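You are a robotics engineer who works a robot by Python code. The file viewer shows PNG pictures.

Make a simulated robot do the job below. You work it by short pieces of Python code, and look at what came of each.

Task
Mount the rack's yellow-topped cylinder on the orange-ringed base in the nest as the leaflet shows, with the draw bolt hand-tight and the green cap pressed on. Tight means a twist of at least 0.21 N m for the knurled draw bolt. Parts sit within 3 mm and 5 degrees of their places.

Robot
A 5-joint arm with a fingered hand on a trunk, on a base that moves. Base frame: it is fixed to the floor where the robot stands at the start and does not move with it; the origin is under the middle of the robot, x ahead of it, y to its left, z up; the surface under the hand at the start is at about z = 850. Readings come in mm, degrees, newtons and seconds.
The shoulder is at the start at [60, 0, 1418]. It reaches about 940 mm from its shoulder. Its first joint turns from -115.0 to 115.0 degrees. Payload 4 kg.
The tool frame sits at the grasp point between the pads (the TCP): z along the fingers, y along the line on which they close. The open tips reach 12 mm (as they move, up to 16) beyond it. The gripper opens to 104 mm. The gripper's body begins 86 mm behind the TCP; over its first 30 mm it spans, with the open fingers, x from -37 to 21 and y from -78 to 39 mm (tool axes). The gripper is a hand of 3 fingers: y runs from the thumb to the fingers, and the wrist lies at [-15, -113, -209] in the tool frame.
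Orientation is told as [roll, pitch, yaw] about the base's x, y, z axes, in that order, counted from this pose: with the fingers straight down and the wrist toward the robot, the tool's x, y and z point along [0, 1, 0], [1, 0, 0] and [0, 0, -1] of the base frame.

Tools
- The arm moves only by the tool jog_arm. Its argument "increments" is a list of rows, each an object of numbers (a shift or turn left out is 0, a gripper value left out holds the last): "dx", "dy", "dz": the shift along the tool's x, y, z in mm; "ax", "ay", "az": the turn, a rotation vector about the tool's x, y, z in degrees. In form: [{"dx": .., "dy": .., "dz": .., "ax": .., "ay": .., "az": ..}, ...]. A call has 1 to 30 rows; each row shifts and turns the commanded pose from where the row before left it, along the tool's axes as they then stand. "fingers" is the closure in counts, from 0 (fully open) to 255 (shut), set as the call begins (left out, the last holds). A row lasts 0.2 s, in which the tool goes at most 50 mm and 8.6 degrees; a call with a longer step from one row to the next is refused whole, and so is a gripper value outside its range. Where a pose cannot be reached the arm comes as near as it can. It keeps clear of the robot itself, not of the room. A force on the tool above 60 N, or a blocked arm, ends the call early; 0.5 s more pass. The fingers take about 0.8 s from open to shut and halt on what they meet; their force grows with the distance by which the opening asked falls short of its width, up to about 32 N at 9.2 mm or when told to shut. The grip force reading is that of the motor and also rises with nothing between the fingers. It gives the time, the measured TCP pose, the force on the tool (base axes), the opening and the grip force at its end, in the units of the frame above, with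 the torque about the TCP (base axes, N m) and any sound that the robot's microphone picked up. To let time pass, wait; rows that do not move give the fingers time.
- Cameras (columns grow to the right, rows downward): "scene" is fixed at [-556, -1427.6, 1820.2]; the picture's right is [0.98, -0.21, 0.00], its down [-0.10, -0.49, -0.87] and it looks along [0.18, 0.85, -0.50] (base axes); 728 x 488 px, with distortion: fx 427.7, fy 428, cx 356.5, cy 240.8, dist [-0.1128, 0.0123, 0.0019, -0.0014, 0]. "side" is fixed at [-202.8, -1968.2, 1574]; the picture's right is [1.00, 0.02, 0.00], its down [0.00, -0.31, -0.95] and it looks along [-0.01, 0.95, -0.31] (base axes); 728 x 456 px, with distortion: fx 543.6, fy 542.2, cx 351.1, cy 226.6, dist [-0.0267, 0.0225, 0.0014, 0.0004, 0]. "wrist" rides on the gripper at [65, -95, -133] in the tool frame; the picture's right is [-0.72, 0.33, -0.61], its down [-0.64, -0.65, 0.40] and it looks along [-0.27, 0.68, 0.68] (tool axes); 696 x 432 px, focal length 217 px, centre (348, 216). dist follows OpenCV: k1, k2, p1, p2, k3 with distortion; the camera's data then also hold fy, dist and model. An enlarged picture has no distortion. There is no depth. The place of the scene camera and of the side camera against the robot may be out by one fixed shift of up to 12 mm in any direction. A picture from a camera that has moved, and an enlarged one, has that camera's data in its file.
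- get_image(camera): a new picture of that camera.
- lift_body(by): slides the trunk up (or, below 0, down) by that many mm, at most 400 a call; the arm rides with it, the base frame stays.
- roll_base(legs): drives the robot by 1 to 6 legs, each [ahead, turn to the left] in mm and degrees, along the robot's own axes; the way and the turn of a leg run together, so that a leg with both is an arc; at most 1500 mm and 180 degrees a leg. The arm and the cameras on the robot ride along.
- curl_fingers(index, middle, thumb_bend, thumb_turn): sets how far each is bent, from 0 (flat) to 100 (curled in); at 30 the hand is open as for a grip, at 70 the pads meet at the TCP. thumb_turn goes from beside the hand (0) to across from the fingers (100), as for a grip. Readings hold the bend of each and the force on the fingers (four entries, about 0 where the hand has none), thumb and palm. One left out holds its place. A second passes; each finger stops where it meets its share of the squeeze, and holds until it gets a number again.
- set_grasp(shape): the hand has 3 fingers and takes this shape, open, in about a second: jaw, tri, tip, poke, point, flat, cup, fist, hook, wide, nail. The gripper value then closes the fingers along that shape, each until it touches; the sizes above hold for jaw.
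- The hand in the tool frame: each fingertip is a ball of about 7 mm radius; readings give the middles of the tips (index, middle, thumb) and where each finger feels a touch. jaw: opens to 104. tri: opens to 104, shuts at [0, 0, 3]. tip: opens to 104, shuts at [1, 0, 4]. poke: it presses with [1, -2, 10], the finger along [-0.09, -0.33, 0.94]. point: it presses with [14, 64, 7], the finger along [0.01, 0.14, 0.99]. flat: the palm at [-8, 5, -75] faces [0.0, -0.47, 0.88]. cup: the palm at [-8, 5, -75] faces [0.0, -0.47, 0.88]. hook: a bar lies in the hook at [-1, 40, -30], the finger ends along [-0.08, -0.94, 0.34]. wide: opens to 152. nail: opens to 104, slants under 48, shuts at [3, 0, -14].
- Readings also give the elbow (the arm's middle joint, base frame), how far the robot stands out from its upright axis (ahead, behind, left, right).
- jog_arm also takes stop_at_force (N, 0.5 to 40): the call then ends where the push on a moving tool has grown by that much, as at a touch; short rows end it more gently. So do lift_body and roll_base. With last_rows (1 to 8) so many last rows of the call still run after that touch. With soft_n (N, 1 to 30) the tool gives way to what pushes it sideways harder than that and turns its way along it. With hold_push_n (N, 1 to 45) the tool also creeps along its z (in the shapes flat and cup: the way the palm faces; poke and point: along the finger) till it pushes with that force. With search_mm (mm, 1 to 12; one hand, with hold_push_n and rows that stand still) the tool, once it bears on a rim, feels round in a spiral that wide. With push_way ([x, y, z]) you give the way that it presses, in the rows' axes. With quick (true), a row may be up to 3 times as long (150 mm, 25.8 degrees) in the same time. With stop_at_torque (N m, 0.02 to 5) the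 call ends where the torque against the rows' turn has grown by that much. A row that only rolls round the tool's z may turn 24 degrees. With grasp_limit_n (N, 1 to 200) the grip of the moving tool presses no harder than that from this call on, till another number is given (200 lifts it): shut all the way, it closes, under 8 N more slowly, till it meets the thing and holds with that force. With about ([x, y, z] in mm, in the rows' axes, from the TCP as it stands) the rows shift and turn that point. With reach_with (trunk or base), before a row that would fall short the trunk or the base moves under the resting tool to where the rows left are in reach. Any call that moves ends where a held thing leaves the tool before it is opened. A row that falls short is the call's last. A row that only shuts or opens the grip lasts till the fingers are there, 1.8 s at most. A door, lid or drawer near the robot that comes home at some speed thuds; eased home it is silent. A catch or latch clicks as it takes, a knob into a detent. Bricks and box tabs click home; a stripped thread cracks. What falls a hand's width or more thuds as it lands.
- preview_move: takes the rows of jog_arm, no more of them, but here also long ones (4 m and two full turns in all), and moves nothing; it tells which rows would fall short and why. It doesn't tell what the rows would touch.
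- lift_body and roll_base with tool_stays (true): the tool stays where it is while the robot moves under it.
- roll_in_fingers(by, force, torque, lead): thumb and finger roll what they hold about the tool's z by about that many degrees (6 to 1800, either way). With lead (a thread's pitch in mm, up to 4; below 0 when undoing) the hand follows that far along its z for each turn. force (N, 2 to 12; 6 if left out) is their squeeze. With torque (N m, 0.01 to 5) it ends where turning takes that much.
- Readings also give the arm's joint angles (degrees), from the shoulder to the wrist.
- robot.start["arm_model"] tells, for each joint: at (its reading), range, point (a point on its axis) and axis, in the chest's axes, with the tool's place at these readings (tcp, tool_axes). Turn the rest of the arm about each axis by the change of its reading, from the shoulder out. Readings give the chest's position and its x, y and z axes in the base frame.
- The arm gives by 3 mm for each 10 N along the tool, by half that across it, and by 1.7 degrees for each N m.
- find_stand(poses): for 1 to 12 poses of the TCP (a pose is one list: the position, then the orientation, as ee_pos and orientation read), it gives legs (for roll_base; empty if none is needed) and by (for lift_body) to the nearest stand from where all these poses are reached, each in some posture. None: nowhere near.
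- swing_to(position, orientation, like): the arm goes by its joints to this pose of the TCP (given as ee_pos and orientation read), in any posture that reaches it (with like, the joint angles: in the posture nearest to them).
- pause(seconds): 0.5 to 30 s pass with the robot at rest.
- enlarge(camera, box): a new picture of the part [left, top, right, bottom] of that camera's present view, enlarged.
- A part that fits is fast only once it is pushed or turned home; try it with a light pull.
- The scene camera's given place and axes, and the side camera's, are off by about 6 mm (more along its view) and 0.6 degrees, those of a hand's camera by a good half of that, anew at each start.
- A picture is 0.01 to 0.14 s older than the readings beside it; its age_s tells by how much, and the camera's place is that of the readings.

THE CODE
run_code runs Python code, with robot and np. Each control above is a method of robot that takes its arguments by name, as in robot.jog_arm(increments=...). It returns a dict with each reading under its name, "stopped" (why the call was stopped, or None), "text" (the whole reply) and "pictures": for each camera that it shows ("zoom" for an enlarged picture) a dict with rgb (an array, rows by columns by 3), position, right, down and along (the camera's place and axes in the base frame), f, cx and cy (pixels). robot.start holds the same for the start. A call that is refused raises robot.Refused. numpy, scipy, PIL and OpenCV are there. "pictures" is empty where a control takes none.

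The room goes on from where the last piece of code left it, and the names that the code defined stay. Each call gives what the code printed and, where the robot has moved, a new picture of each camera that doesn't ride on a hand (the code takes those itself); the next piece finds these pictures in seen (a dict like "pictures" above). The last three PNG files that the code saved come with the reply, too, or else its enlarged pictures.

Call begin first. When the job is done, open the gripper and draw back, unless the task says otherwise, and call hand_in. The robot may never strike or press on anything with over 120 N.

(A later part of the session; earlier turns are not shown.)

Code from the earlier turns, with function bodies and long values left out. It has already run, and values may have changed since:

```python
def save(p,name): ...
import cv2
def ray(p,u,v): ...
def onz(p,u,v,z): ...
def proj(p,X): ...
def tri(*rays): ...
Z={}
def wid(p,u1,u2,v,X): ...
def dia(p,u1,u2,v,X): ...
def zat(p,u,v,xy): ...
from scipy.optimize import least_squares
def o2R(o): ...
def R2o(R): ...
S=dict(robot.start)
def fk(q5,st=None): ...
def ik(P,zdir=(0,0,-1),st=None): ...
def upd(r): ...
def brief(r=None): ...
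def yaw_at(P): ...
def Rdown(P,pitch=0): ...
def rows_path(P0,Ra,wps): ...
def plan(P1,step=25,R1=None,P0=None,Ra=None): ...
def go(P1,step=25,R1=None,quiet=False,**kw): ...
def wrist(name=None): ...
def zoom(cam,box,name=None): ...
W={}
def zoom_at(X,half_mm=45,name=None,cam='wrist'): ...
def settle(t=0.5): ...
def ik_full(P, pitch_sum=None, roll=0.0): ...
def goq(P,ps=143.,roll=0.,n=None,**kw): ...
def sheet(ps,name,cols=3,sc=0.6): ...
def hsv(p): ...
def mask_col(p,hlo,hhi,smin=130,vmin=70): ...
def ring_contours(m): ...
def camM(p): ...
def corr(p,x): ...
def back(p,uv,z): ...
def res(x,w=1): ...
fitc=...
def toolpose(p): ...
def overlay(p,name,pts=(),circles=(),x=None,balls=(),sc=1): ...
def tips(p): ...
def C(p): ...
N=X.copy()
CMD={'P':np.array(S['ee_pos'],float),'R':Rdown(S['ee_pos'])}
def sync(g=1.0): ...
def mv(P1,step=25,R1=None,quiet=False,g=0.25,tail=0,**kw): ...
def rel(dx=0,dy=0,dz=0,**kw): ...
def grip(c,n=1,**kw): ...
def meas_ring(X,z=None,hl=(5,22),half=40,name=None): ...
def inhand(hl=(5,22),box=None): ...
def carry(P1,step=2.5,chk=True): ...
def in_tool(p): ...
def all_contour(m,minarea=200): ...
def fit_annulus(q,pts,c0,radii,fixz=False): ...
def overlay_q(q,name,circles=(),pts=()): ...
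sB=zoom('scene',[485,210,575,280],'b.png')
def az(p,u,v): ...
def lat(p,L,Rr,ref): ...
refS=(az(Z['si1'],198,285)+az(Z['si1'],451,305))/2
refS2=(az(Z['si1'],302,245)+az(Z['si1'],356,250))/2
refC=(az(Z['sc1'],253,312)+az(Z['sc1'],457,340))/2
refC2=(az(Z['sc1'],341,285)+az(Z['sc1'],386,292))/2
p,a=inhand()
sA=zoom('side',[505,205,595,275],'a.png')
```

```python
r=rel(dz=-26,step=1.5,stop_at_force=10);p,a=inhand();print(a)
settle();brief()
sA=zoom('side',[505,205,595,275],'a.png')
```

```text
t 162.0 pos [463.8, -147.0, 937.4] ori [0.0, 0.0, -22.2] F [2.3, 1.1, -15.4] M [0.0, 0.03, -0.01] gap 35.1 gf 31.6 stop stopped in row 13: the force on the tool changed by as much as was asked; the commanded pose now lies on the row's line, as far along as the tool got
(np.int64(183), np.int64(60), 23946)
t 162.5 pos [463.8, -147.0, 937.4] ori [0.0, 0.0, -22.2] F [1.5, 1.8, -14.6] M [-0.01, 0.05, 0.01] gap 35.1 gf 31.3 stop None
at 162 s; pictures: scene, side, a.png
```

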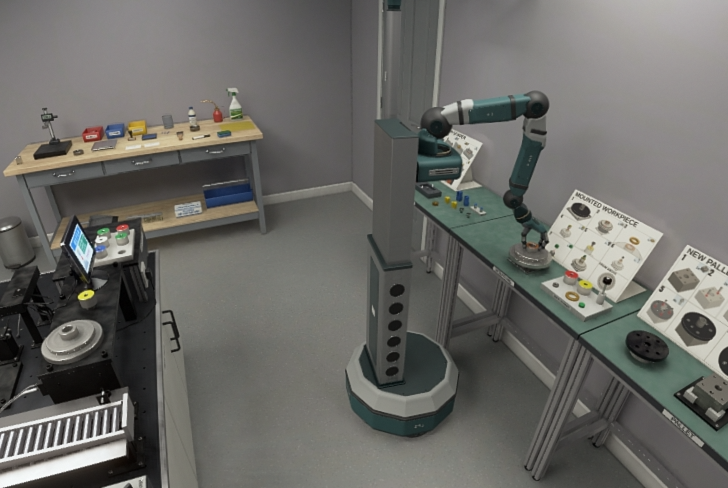

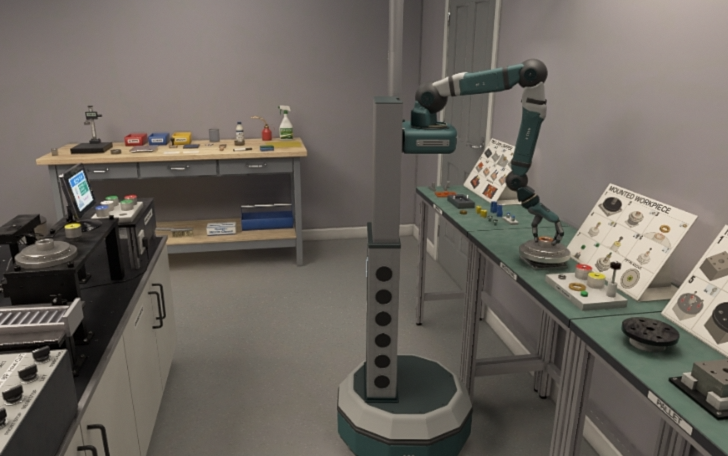

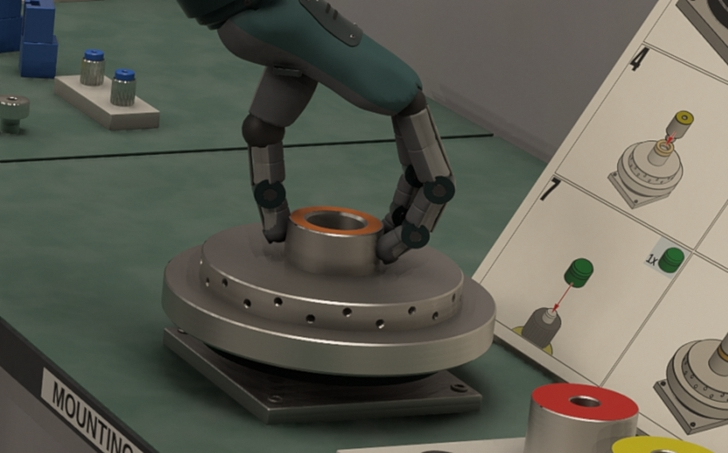

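```python
for i in range(12):
    r=rel(dz=-1.5,tail=2);p,a=inhand();print('      ',[int(x) for x in a],toolpose(p)[0])
    if r['contact_force'][2]>0.5 or r['stopped']:break
sA=zoom('side',[505,205,595,275],'a.png')
```

```text
t 163.1 pos [463.8, -147.0, 937.2] ori [0.0, 0.0, -22.2] F [1.7, 1.3, -13.4] M [0.01, 0.06, 0.05] gap 35.1 gf 32.0 stop None
       [183, 60, 23906] [ 464.74 -147.97  936.12]
t 163.8 pos [463.1, -147.2, 936.3] ori [0.0, -0.1, -22.2] F [2.2, 1.3, -6.6] M [-0.01, -0.02, -0.04] gap 35.6 gf 31.6 stop None
       [185, 59, 24049] [ 464.29 -146.71  936.12]
t 164.5 pos [463.0, -147.3, 936.1] ori [0.0, -0.1, -22.2] F [2.5, 3.4, -3.2] M [-0.03, 0.02, 0.04] gap 35.6 gf 31.9 stop None
       [185, 57, 24000] [ 464.25 -146.93  935.94]
t 165.2 pos [465.4, -146.3, 935.3] ori [0.0, -0.2, -22.2] F [2.4, 4.8, 1.5] M [0.03, 0.0, 0.03] gap 35.6 gf 32.5 stop None
       [186, 56, 23749] [ 465.55 -149.09  934.87]
at 165 s; pictures: scene, side, a.png
```

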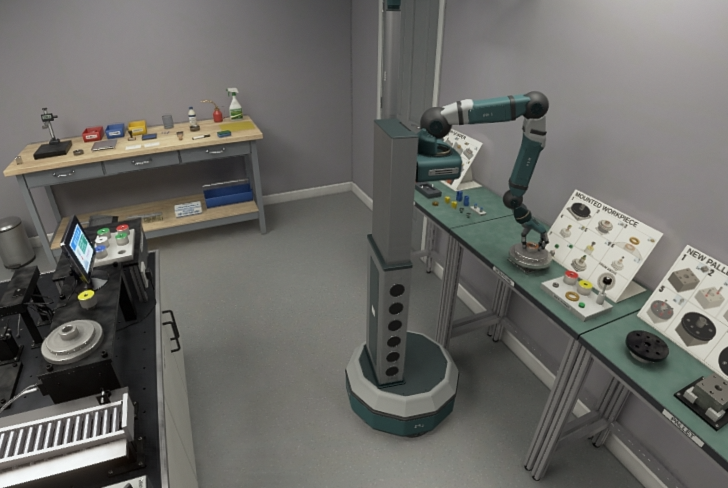

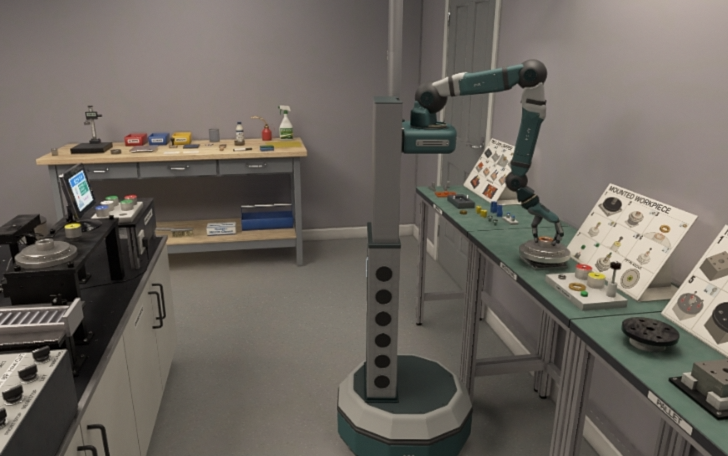

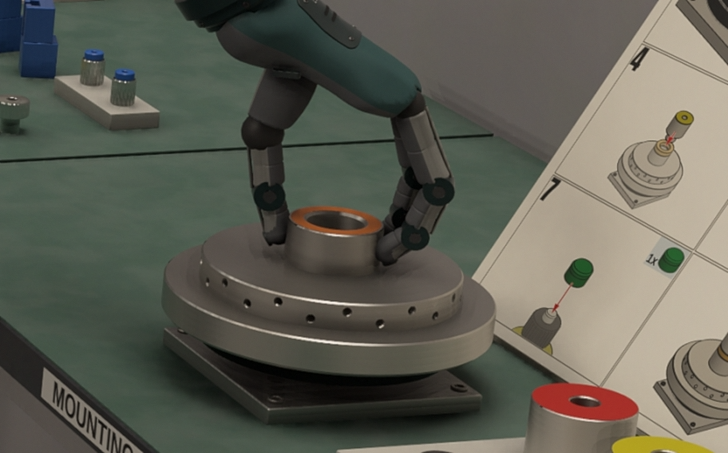

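```python
rel(dx=0.4,dy=0.7)
grip(70,n=3)
sync(1);CMD['R']=Rdown(CMD['P'])
rel(dz=45,step=10)
HV=[]
for P in([440,-190,990],[470,-205,1000],[425,-170,985],[450,-215,1020]):
    mv(P,quiet=True);settle();HV.append(zoom_at([N[0],N[1],944],40))
def fit_multi(views,cons,x0):
    def f(x):
        out=[]
        for v,(co,ci) in zip(views,cons):
            for c,r in((co,x[3]),(ci,x[4])):
                if c is None: continue
                c=c[np.linspace(0,len(c)-1,60).astype(int)]
                out.append(np.linalg.norm(back(C(v),c,x[2])[:,:2]-x[:2],axis=1)-r)
        return np.concatenate(out)
    s=least_squares(f,x0,loss='soft_l1');return s.x,np.sqrt(np.mean(s.fun**2))
cons=[ring_contours(mask_col(v,5,22)) for v in HV]
x,e=fit_multi(HV,cons,[N[0],N[1],944,23,16.7]);print(x,e)
for v,c in zip(HV,cons): print(fitc(back(C(v),c[0],x[2])),fit_annulus(C(v),np.r_[c[0],c[1]],x[:3],[23.21,16.74]))
sheet(HV,'a.png',cols=2,sc=0.8);sA=zoom('side',[505,205,595,275],'b.png')
```

```text
t 165.5 pos [465.5, -146.1, 935.4] ori [0.0, -0.1, -22.2] F [-0.6, 2.2, -0.4] M [-0.01, 0.03, -0.01] gap 35.6 gf 31.5 stop None
t 168.0 pos [464.1, -146.1, 935.0] ori [0.1, -0.1, -22.2] F [0.2, -0.2, 0.2] M [0.01, -0.01, -0.01] gap 75.1 gf 0.0 stop None
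  tips [[9.3, 45.2, 3.9], [-7.5, 45.3, 3.7], [0.1, -45.3, 3.0]] ff [0.0, 0.0, 0.0, 0.0, 0.0, 0.1] touch None
t 169.9 pos [464.5, -147.4, 976.6] ori [0.1, -0.1, -22.2] F [0.7, 0.4, 0.5] M [-0.02, -0.03, 0.01] gap 75.1 gf 0.0 stop None
[ 464.61 -148.19  940.73   23.47   17.11] 0.3882276886168776
[ 465.13 -148.63   23.49] (array([ 464.02, -147.75,  943.41]), 1.0)
[ 464.76 -148.4    23.44] (array([ 464.19, -147.87,  943.06]), 0.8826923076923077)
[ 464.14 -148.21   23.4 ] (array([ 463.26, -147.46,  942.37]), 1.0)
[ 464.45 -147.59   23.5 ] (array([ 463.51, -147.04,  943.92]), 0.8640684410646388)
at 176 s; pictures: scene, side, a.png, b.png
```

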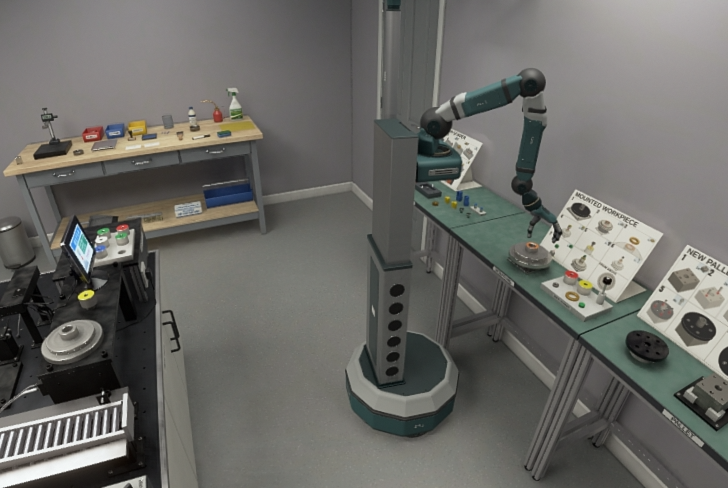

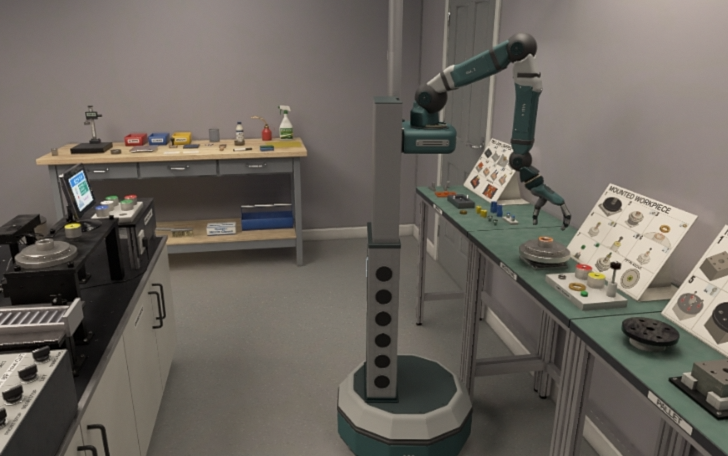

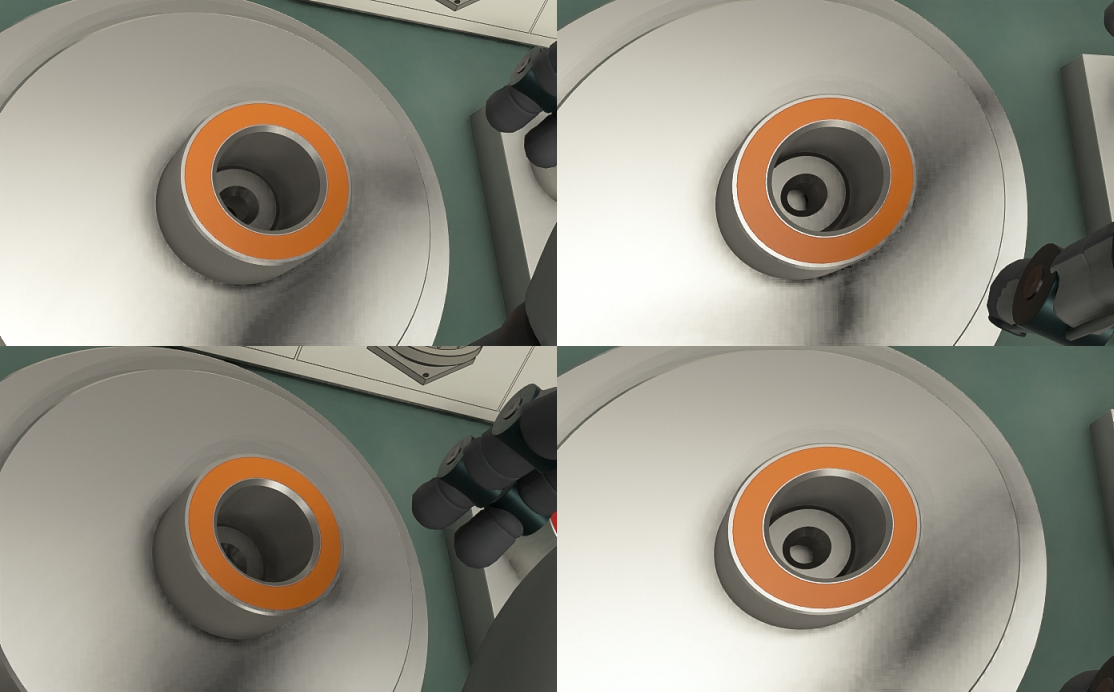

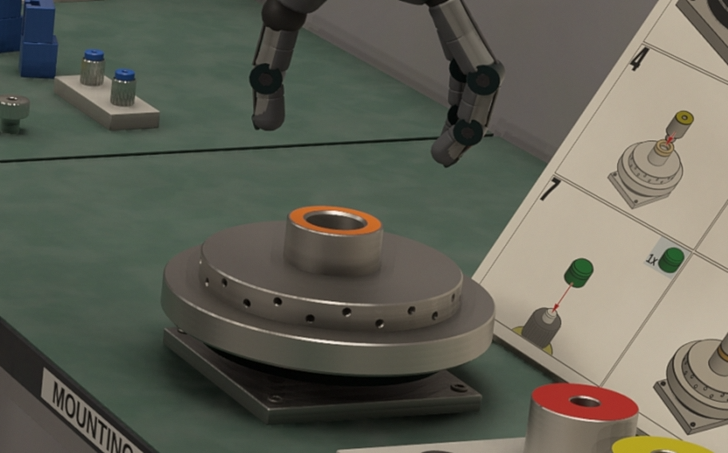

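```python
def zfront(p,u,v,xy,r):
    o,d=ray(p,u,v);rng=np.linalg.norm(np.array(xy[:2])-o[:2])-r
    return o[2]+d[2]*rng/np.linalg.norm(d[:2])
def crop(p,box,sc=3):
    a=np.asarray(p['rgb']).astype(np.uint8)[box[1]:box[3],box[0]:box[2]]
    a=np.clip(a.astype(float)*1.0,0,255);a=(255*(a/255)**0.6).astype(np.uint8)
    return {'rgb':cv2.resize(a,None,fx=sc,fy=sc,interpolation=cv2.INTER_CUBIC)}
sheet([crop(Z['si1'],[250,70,450,400]),crop(sA,[250,102,450,432])],'a.png',cols=2,sc=1)
```

```text
at 176 s; pictures: a.png
```

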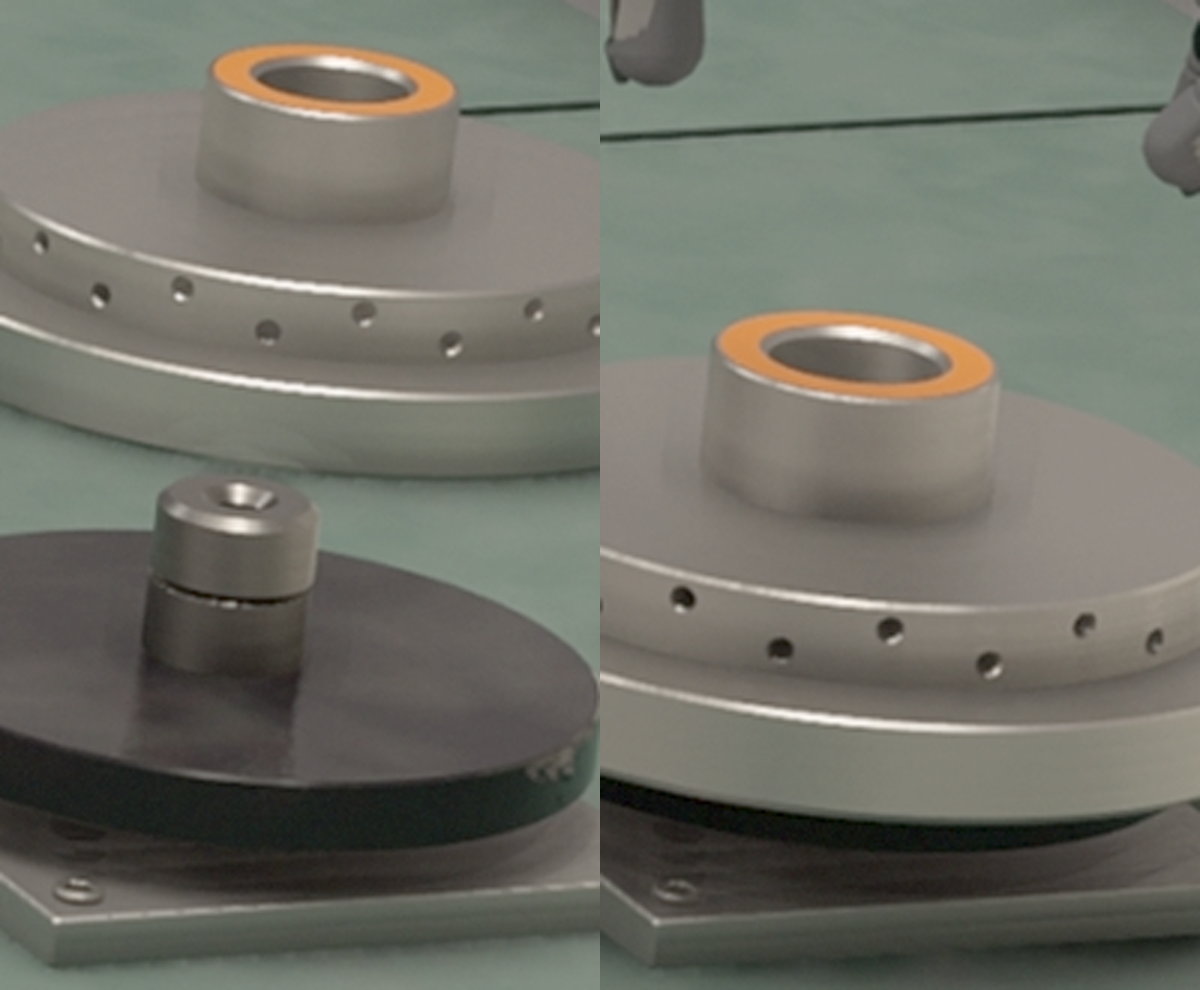

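```python
print('disc top',zfront(Z['si1'],321,329.3,N,66.5),'base bottom',zfront(sA,318,374,N,86.5))
print('spigot foot',zfront(Z['si1'],324,70+673/3,N,14),'spigot top',zfront(Z['si1'],330,235,N,0),'hub top',zfront(sA,335.5,102+354/3,N,0))
print('before: hub top',zfront(Z['si1'],361,70+80/3,[571.7,122.7],0),'bottom',zfront(Z['si1'],350,70+470/3,[571.7,122.7],86.5))
H=np.array([464.2,-147.8,942.3])
mv([450,-300,1040],quiet=True);mv([440,-420,1030],quiet=True);settle();W[2]=wrist('a.png')
```

```text
disc top 884.4307875295289 base bottom 884.6637499037389
spigot foot 885.6723402631801 spigot top 915.5836029321596 hub top 943.2493650337295
before: hub top 910.1770655972675 bottom 853.2969982924012
at 179 s; pictures: scene, side, a.png
```

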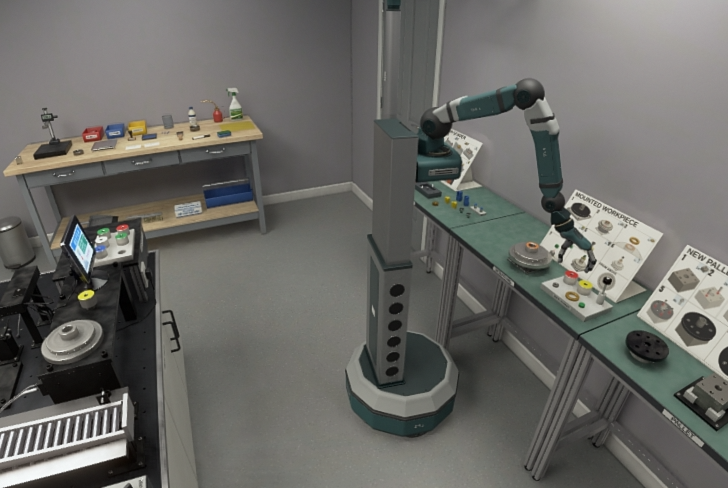

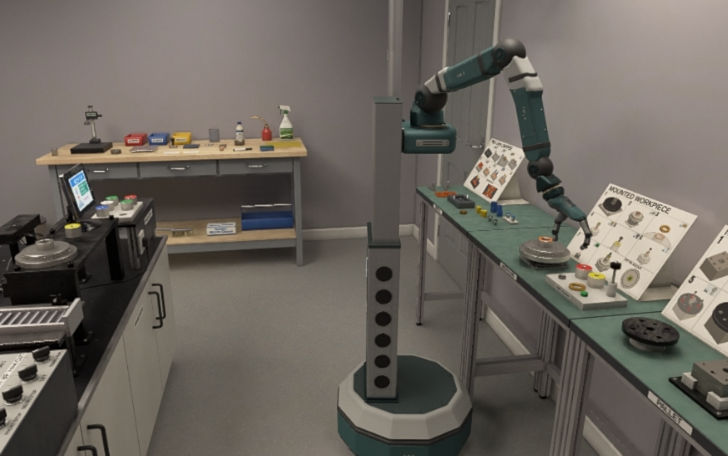

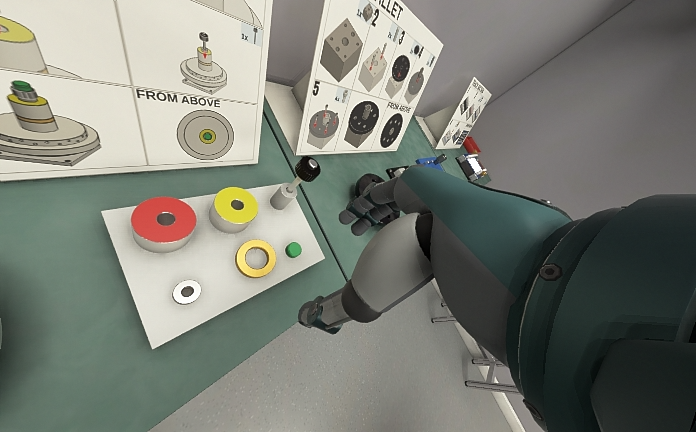

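```python
est={'ring':[482,-417,881],'yel':[547,-397,908],'bush':[462,-339,880],'cap':[482,-472,883],'bolt':[564,-471,984]}
RV={k:[] for k in est}
for P in([440,-420,1030],[450,-480,1020],[490,-530,1030],[420,-440,960]):
    mv(P,quiet=True);settle()
    for k in est: RV[k].append(zoom_at(est[k],30))
sheet(RV['ring']+RV['yel'],'a.png',cols=4,sc=0.55)
sheet(RV['bush']+RV['cap']+RV['bolt'],'b.png',cols=4,sc=0.55)
```

```text
at 185 s; pictures: scene, side, a.png, b.png
```

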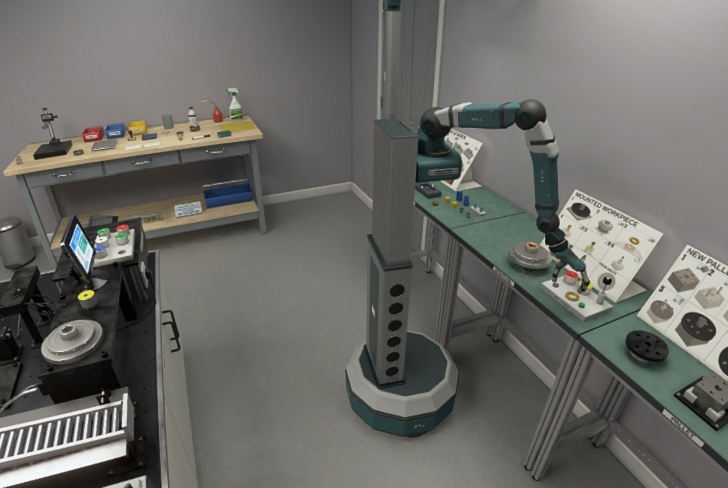

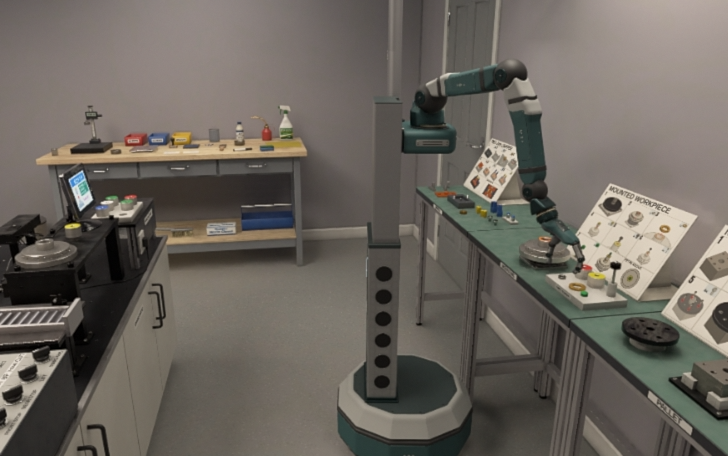

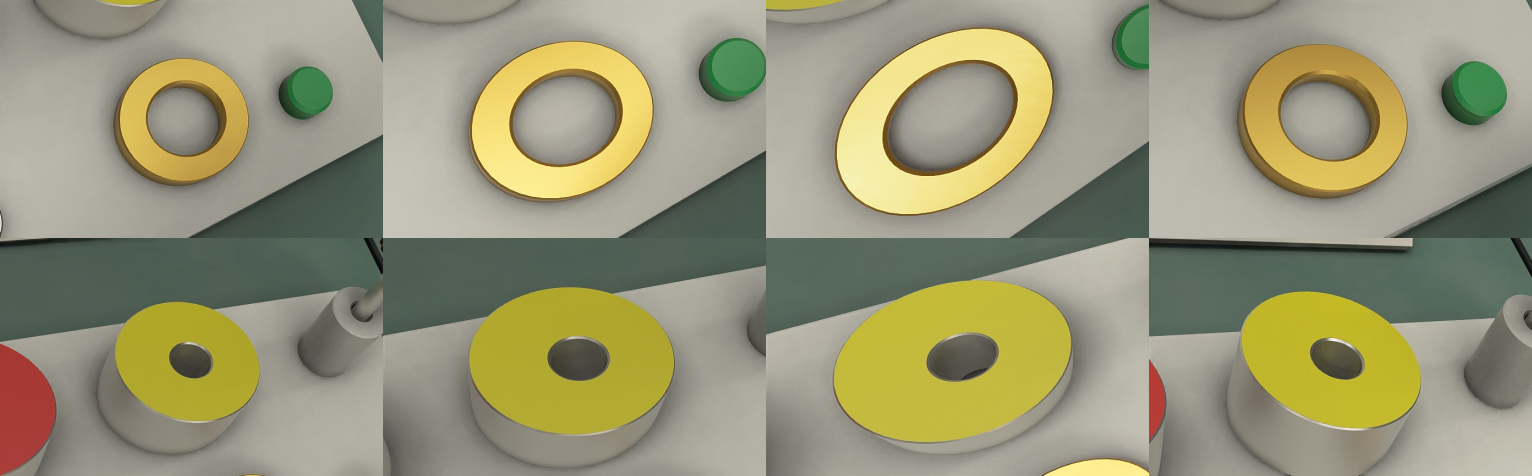

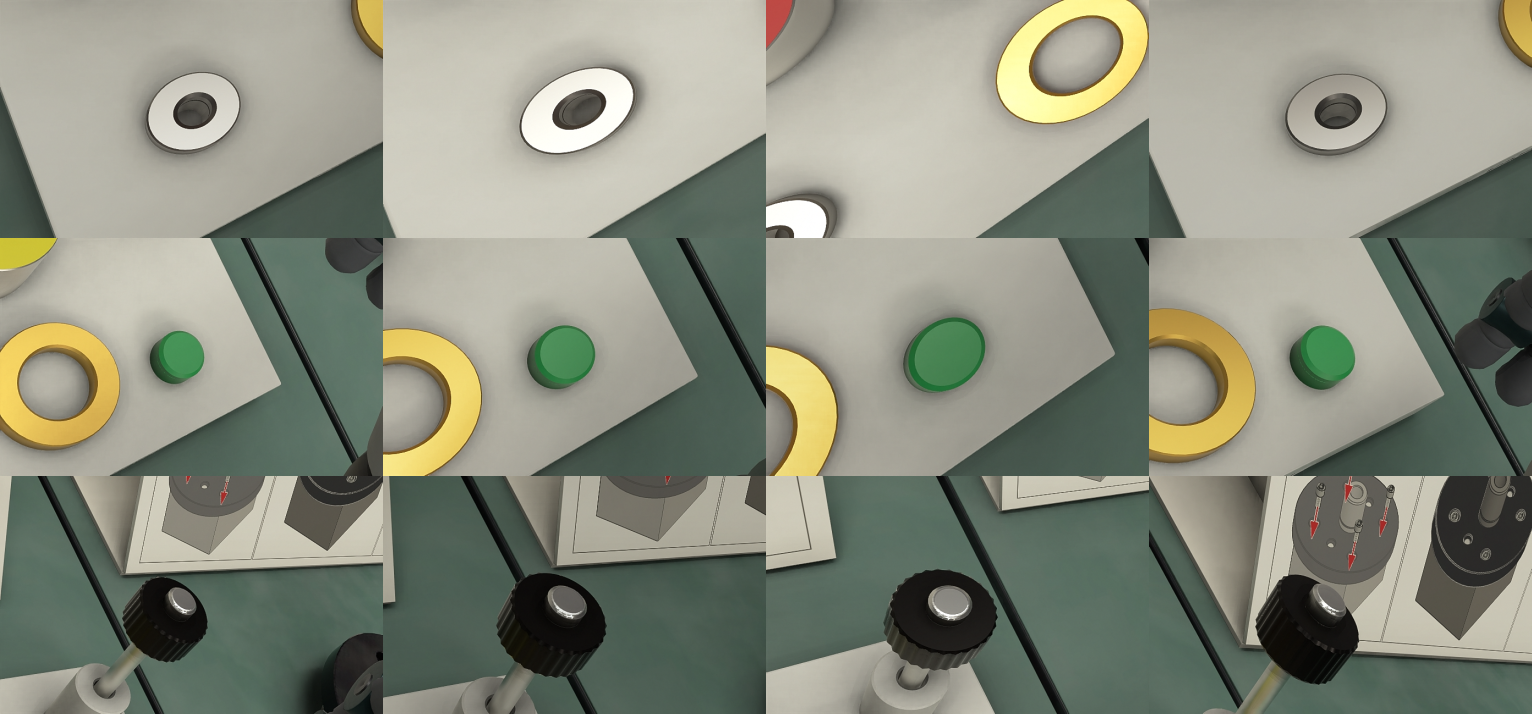

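```python
s_=0.55;w_=383;h_=238
def g(u,v,col,row): return ((u-col*w_)/s_,(v-row*h_)/s_)
cons=[ring_contours(mask_col(v,24,40,smin=120)) for v in RV['yel']]
xY,e=fit_multi(RV['yel'],cons,est['yel']+[24,7]);print('yel',xY,e)
def topmask(v,lo=15,hi=35):
    h=hsv(v);m=((h[...,0]>=lo)&(h[...,0]<=hi)&(h[...,1]>=60)&(h[...,2]>=165)).astype(np.uint8);return m
cons=[ring_contours(topmask(v)) for v in RV['ring'][:3]]
xR,e=fit_multi(RV['ring'][:3],cons,est['ring']+[24,14]);print('ring',xR,e)
vs=[RV['bush'][i] for i in(0,1)]
cons=[ring_contours((hsv(v)[...,2]>235).astype(np.uint8)) for v in vs]
xB,e=fit_multi(vs,cons,est['bush']+[12,5]);print('bush',xB,e)
print('bush',tri(*[ray(C(RV['bush'][i]),*g(*uv,i,0)) for i,uv in((0,(195,110)),(1,(578.5,110)),(3,(1337.5,111)))]))
print('cap',tri(*[ray(C(RV['cap'][i]),*g(*uv,i,1)) for i,uv in enumerate([(181,353),(564.5,353),(946.5,353),(1326,352)])]))
print('bolt',tri(*[ray(C(RV['bolt'][i]),*g(*uv,i,2)) for i,uv in enumerate([(183,599),(567.5,600),(950.5,602),(1330,599)])]))
print('ring',tri(*[ray(C(RV['ring'][i]),*g(*uv,i,0)) for i,uv in enumerate([(184,118),(565,120),(948,119),(1326,116)])]))
print('rack corner',tri(*[ray(C(RV['cap'][i]),*g(*uv,i,1)) for i,uv in enumerate([(281,384),(697,376),(1114,353),(1444,394)])]))
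```

```text
yel [ 545.28 -396.83  911.15   24.31    7.53] 0.4196966852639231
ring [ 481.66 -415.2   883.24   24.32   15.4 ] 0.20682361950431397
Traceback (most recent call last):
  File "code36", line 11, in <module>
    cons=[ring_contours((hsv(v)[...,2]>235).astype(np.uint8)) for v in vs]
          ~~~~~~~~~~~~~^^^^^^^^^^^^^^^^^^^^^^^^^^^^^^^^^^^^^^
  File "code12", line 7, in ring_contours
    k=max(range(len(cs)),key=lambda i:cv2.contourArea(cs[i]))
ValueError: max() iterable argument is empty
at 185 s; pictures: none, as the robot has not moved
```

```python
PB=tri(*[ray(C(RV['bush'][i]),*g(*uv,i,0)) for i,uv in((0,(195,110)),(1,(578.5,110)),(3,(1337.5,111)))]);print('bush',PB)
PC=tri(*[ray(C(RV['cap'][i]),*g(*uv,i,1)) for i,uv in enumerate([(181,353),(564.5,353),(946.5,353),(1326,352)])]);print('cap',PC)
PT=tri(*[ray(C(RV['bolt'][i]),*g(*uv,i,2)) for i,uv in enumerate([(183,599),(567.5,600),(950.5,602),(1330,599)])]);print('bolt',PT)
print('ring',tri(*[ray(C(RV['ring'][i]),*g(*uv,i,0)) for i,uv in enumerate([(184,118),(565,120),(948,119),(1326,116)])]))
print('rack corner',tri(*[ray(C(RV['cap'][i]),*g(*uv,i,1)) for i,uv in enumerate([(281,384),(697,376),(1114,353),(1444,394)])]))
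p=Z['si2']
print('ring top/bottom front',zfront(p,284,277,xR,25),zfront(p,283,294,xR,25))
print('yel',zfront(p,432,200,xY,24.5),zfront(p,426,277,xY,24.5))
print('bush',zfront(p,170,192,PB[0],12),zfront(p,170,208,PB[0],12))
print('cap',zfront(p,340,305,PC[0],0),zfront(p,338,340,PC[0],11))
print('bolt nub',zfront(p,581,71,PT[0],0),'knob top',zfront(p,578,99,PT[0],15),'knob bottom',zfront(p,574,135,PT[0],15),'post top',zfront(p,555,233,PT[0],0),'post foot',zfront(p,541,341,PT[0],13))
```

```text
bush (array([ 462.18, -338.6 ,  885.92]), [0.3, 0.4, 0.7])
cap (array([ 482.79, -468.86,  884.62]), [0.1, 0.5, 0.6, 1.1])
bolt (array([ 562.62, -468.94,  985.33]), [0.2, 0.6, 0.8, 0.8])
ring (array([ 481.5 , -413.67,  883.72]), [0.1, 0.8, 0.5, 1.1])
rack corner (array([ 459.4 , -522.51,  875.2 ]), [0.4, 0.4, 0.1, 0.8])
ring top/bottom front 882.8627205435808 875.3982740527244
yel 909.1132950213872 875.1432959665068
bush 882.2316621428964 874.9425443698548
cap 884.5179589095828 874.0944848662384
bolt nub 985.4416285824694 knob top 979.0883598978307 knob bottom 964.0956945622763 post top 916.425791425576 post foot 875.0905753261034
at 185 s; pictures: none, as the robot has not moved
```

```python
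RG=np.array([481.6,-414.6,883.])
mv([RG[0]-15,RG[1]+5,950],quiet=True,fingers=85);mv([RG[0],RG[1],915],quiet=True);settle();brief();print(S['fingertips'])
p=zoom_at(RG,50);overlay(p,'a.png',pts=[RG],circles=[(RG,24.3),(RG,15.4)]);print(toolpose(p)[0])
zoom('side',[545,235,640,305],'b.png');
```

```text
t 187.8 pos [480.7, -414.3, 915.0] ori [0.1, 0.2, -46.2] F [-0.3, 0.0, 0.4] M [-0.01, 0.02, 0.01] gap 69.9 gf 0.1 stop None
[[9.2, 41.9, 3.5], [-9.4, 42.6, 4.5], [0.2, -43.4, 3.2]]
[ 481.08 -414.91  915.21]
at 188 s; pictures: scene, side, a.png, b.png
```

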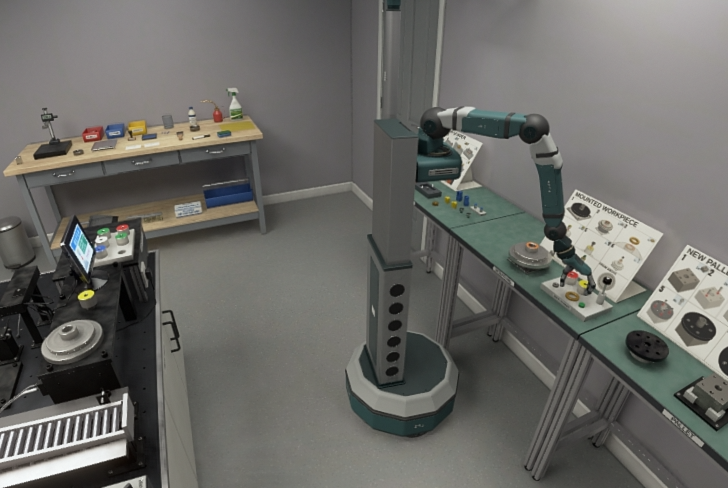

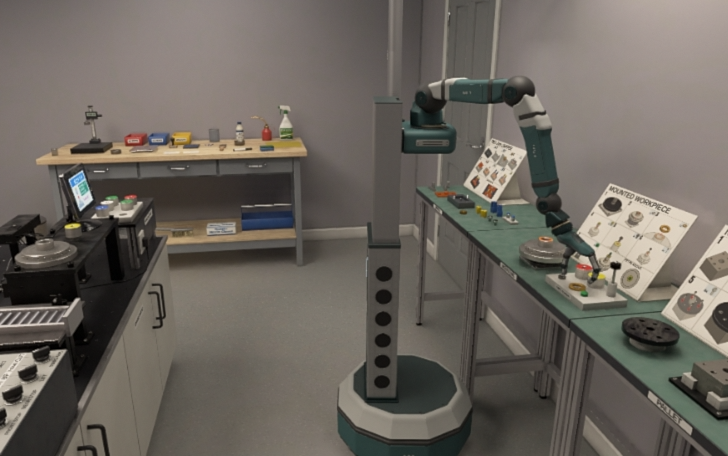

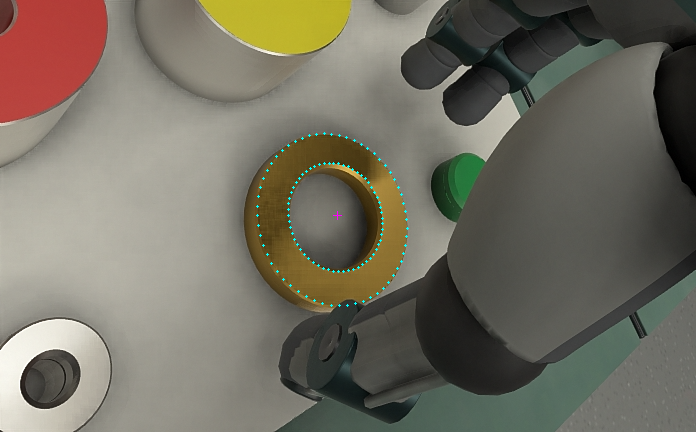

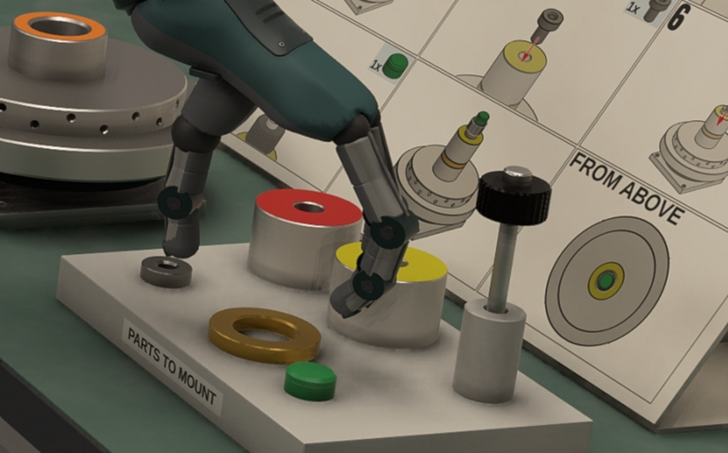

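```python
mv([RG[0],RG[1],894],step=6,stop_at_force=4)
r=rel(dz=-14,step=1,stop_at_force=3);print(r['finger forces'],r.get('touch'))
r=grip(108,n=2)
r=grip(255,n=6,grasp_limit_n=7)
settle();brief();print(S['fingertips'],S['finger forces'],S.get('touch'))
p=zoom_at(RG,40);overlay(p,'a.png',pts=[RG],circles=[(RG,24.3),(RG,15.4)]);print(toolpose(p)[0])
zoom('side',[550,262,610,305],'b.png');
```

```text
t 189.0 pos [480.6, -414.6, 894.3] ori [-0.3, 0.0, -45.7] F [0.1, -0.9, -0.1] M [-0.01, -0.02, -0.01] gap 69.9 gf 0.1 stop None
t 191.9 pos [482.5, -416.1, 885.5] ori [-0.1, -0.2, -46.0] F [-0.2, 0.1, 1.8] M [-0.01, -0.02, -0.04] gap 69.9 gf 0.1 stop stopped in row 12: the force on the tool changed by as much as was asked; the commanded pose now lies on the row's line, as far along as the tool got
[0.1, 1.2, 0.1, 0.0, 0.0, 0.0] [None, [-13.4, 41.7, 12.3], None]
t 193.2 pos [482.4, -416.2, 885.5] ori [-0.1, -0.1, -46.0] F [-0.5, -0.4, 1.8] M [-0.03, -0.05, 0.0] gap 62.1 gf 0.1 stop None
  tips [[8.9, 36.8, 4.3], [-9.5, 38.1, 3.9], [-0.2, -41.1, 2.1]] ff [0.1, 1.2, 0.0, 0.1, 0.0, 0.1] touch [None, [-12.8, 36.9, 11.6], None]
t 194.7 pos [482.5, -415.9, 885.8] ori [0.0, -0.1, -46.0] F [0.2, 0.8, 2.6] M [0.03, -0.03, 0.05] gap 42.7 gf 6.7 stop None
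  tips [[8.8, 28.0, 4.9], [-8.2, 26.9, 3.8], [-0.2, -31.2, 2.7]] ff [4.0, 2.8, 0.1, 0.0, 6.2, 0.0] touch [[8.0, 25.1, 5.9], [-6.9, 22.8, 5.6], [0.2, -24.9, 4.7]]
t 195.2 pos [482.7, -415.9, 885.8] ori [0.0, -0.2, -46.0] F [-0.3, 0.0, 2.7] M [0.01, 0.0, 0.05] gap 42.4 gf 6.9 stop None
[[8.8, 28.0, 4.9], [-8.2, 26.9, 3.8], [-0.2, -31.2, 2.7]] [4.2, 3.0, 0.0, 0.0, 6.4, 0.0] [[7.8, 25.4, 5.8], [-6.5, 22.5, 5.3], [0.3, -25.8, 4.5]]
[ 481.2  -416.01  886.29]
at 195 s; pictures: scene, side, a.png, b.png
```

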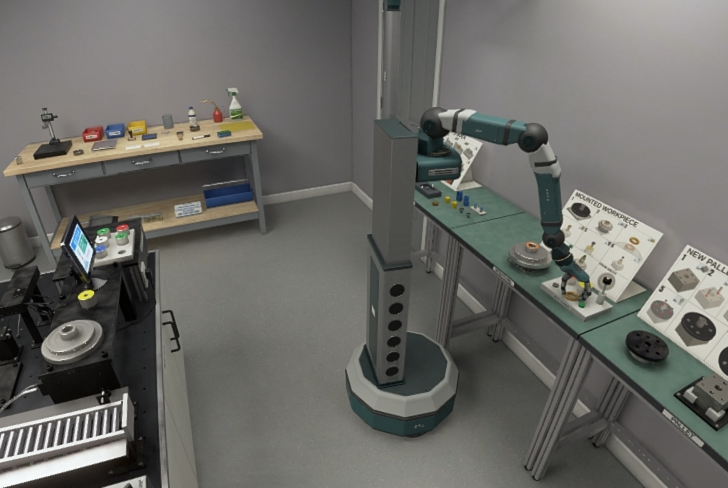

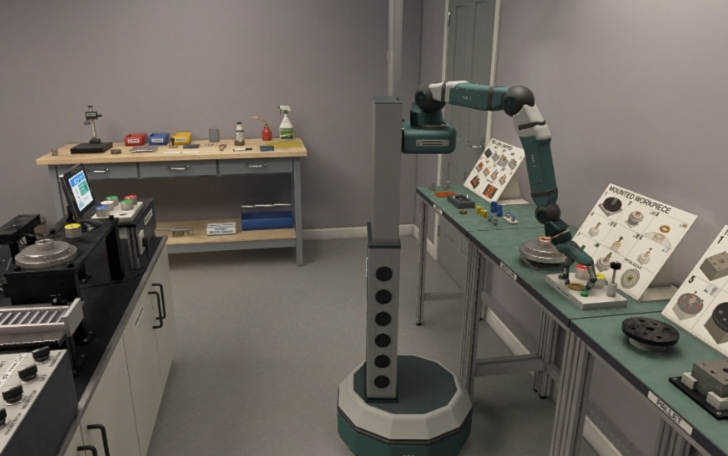

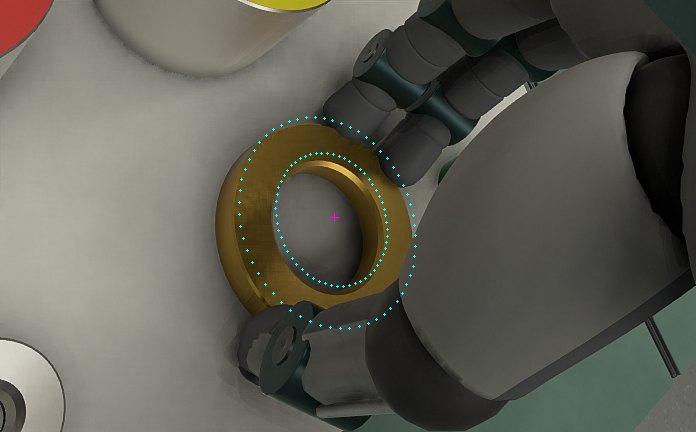

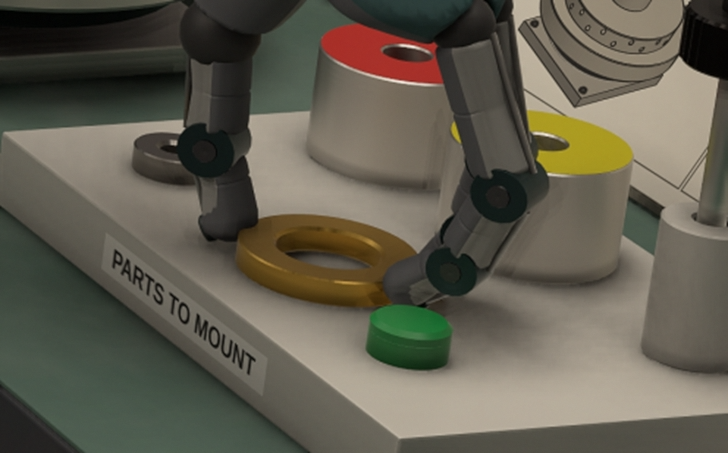

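```python
r=rel(dz=7,step=1);settle();brief();print(S['fingertips'],S['finger forces'],S.get('touch'))
p=zoom_at(RG+[0,0,5],40,'a.png');print(toolpose(p)[0])
zoom('side',[550,262,610,305],'b.png');
```

```text
t 196.9 pos [480.6, -414.6, 892.0] ori [-0.2, 0.0, -46.0] F [0.2, -0.1, 0.4] M [-0.01, 0.01, 0.03] gap 36.8 gf 7.1 stop None
t 197.4 pos [480.9, -414.8, 892.1] ori [-0.2, -0.1, -46.0] F [0.2, 0.7, -1.1] M [-0.01, 0.0, 0.01] gap 36.3 gf 6.6 stop None
[[8.8, 25.6, 3.9], [-8.8, 24.3, 3.6], [0.4, -26.2, 2.6]] [2.6, 2.5, 0.0, 0.0, 5.9, 0.1] [[5.9, 20.6, 3.4], [-7.3, 19.2, 4.0], [-2.8, -28.8, 10.6]]
[ 480.76 -416.12  892.53]
at 197 s; pictures: scene, side, a.png, b.png
```

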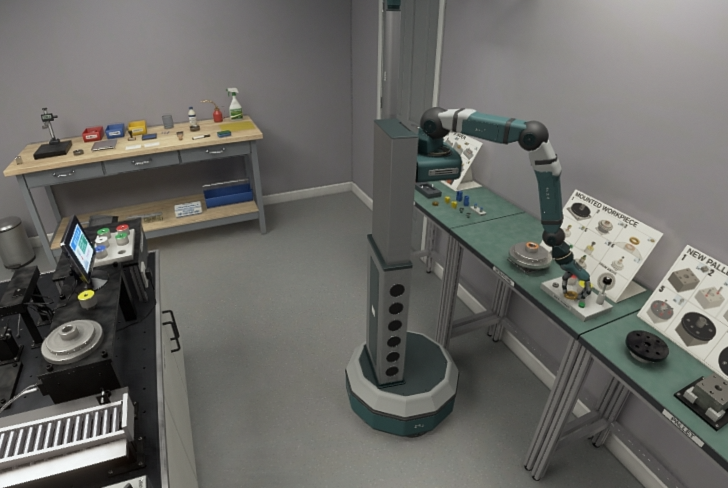

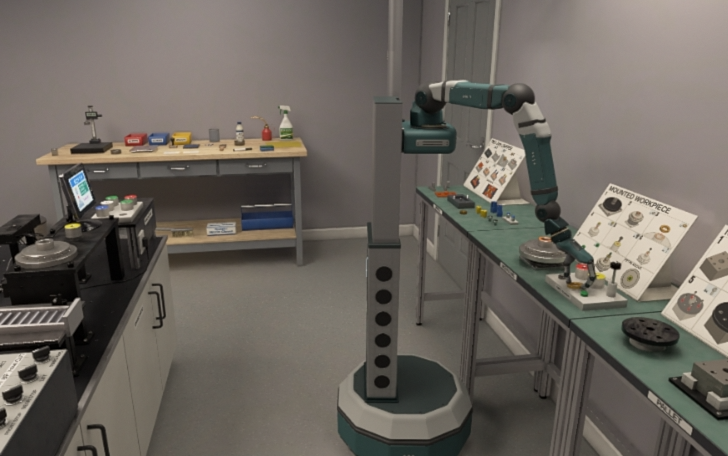

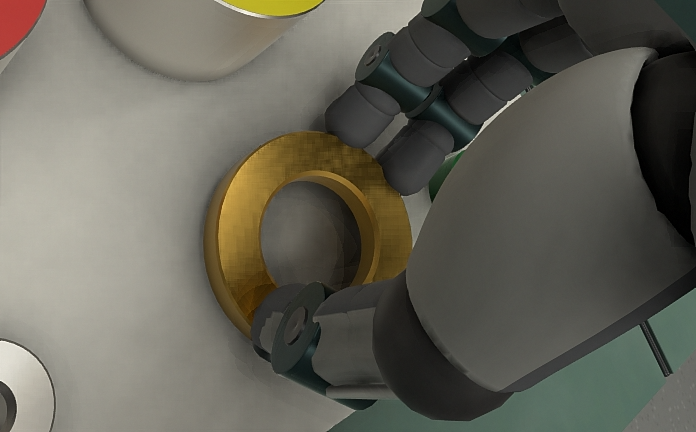

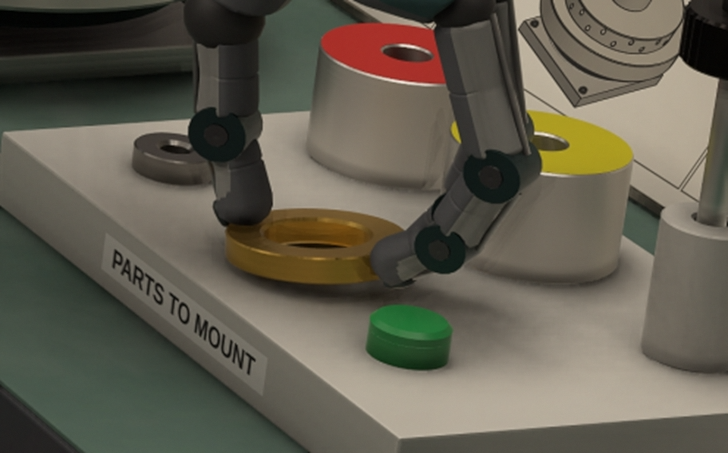

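```python
r=rel(dz=-3,step=1)
r=grip(85,n=3)
r=rel(dz=25,step=6);settle()
p=zoom_at(RG,40);print(toolpose(p)[0]);overlay(p,'a.png',pts=[RG],circles=[(RG-[0,0,1],24.3),(RG-[0,0,1],15.4)])
mv([455,-470,960],quiet=True);settle();v1=zoom_at(RG,30)
mv([465,-490,1000],quiet=True);settle();v2=zoom_at(RG,30,'b.png')
for v in(v1,v2):
    co,ci=ring_contours(topmask(v));print(fitc(back(C(v),co,882.5)),fitc(back(C(v),ci,882.5)))
```

```text
t 198.2 pos [481.2, -416.1, 892.4] ori [-0.2, 0.0, -46.0] F [-1.8, 0.7, 3.8] M [0.12, 0.15, 0.01] gap 36.3 gf 7.2 stop None
t 200.2 pos [481.2, -416.1, 892.3] ori [-0.2, -0.1, -46.0] F [-0.7, -0.1, -0.6] M [-0.02, 0.01, 0.02] gap 67.4 gf 0.0 stop None
  tips [[9.7, 40.7, 4.1], [-9.6, 41.2, 3.5], [-0.6, -44.0, 3.7]] ff [0.1, 0.0, 0.0, 0.0, 0.0, 0.1] touch None
t 201.5 pos [481.1, -414.7, 915.2] ori [-0.1, -0.1, -46.0] F [0.0, 0.1, -0.4] M [-0.01, 0.01, 0.02] gap 67.4 gf 0.0 stop None
[ 481.37 -416.    914.28]
[ 478.77 -412.08   24.23] [ 478.75 -412.11   15.36]
[ 479.46 -411.15   24.43] [ 479.45 -411.17   15.49]
at 205 s; pictures: scene, side, a.png, b.png
```

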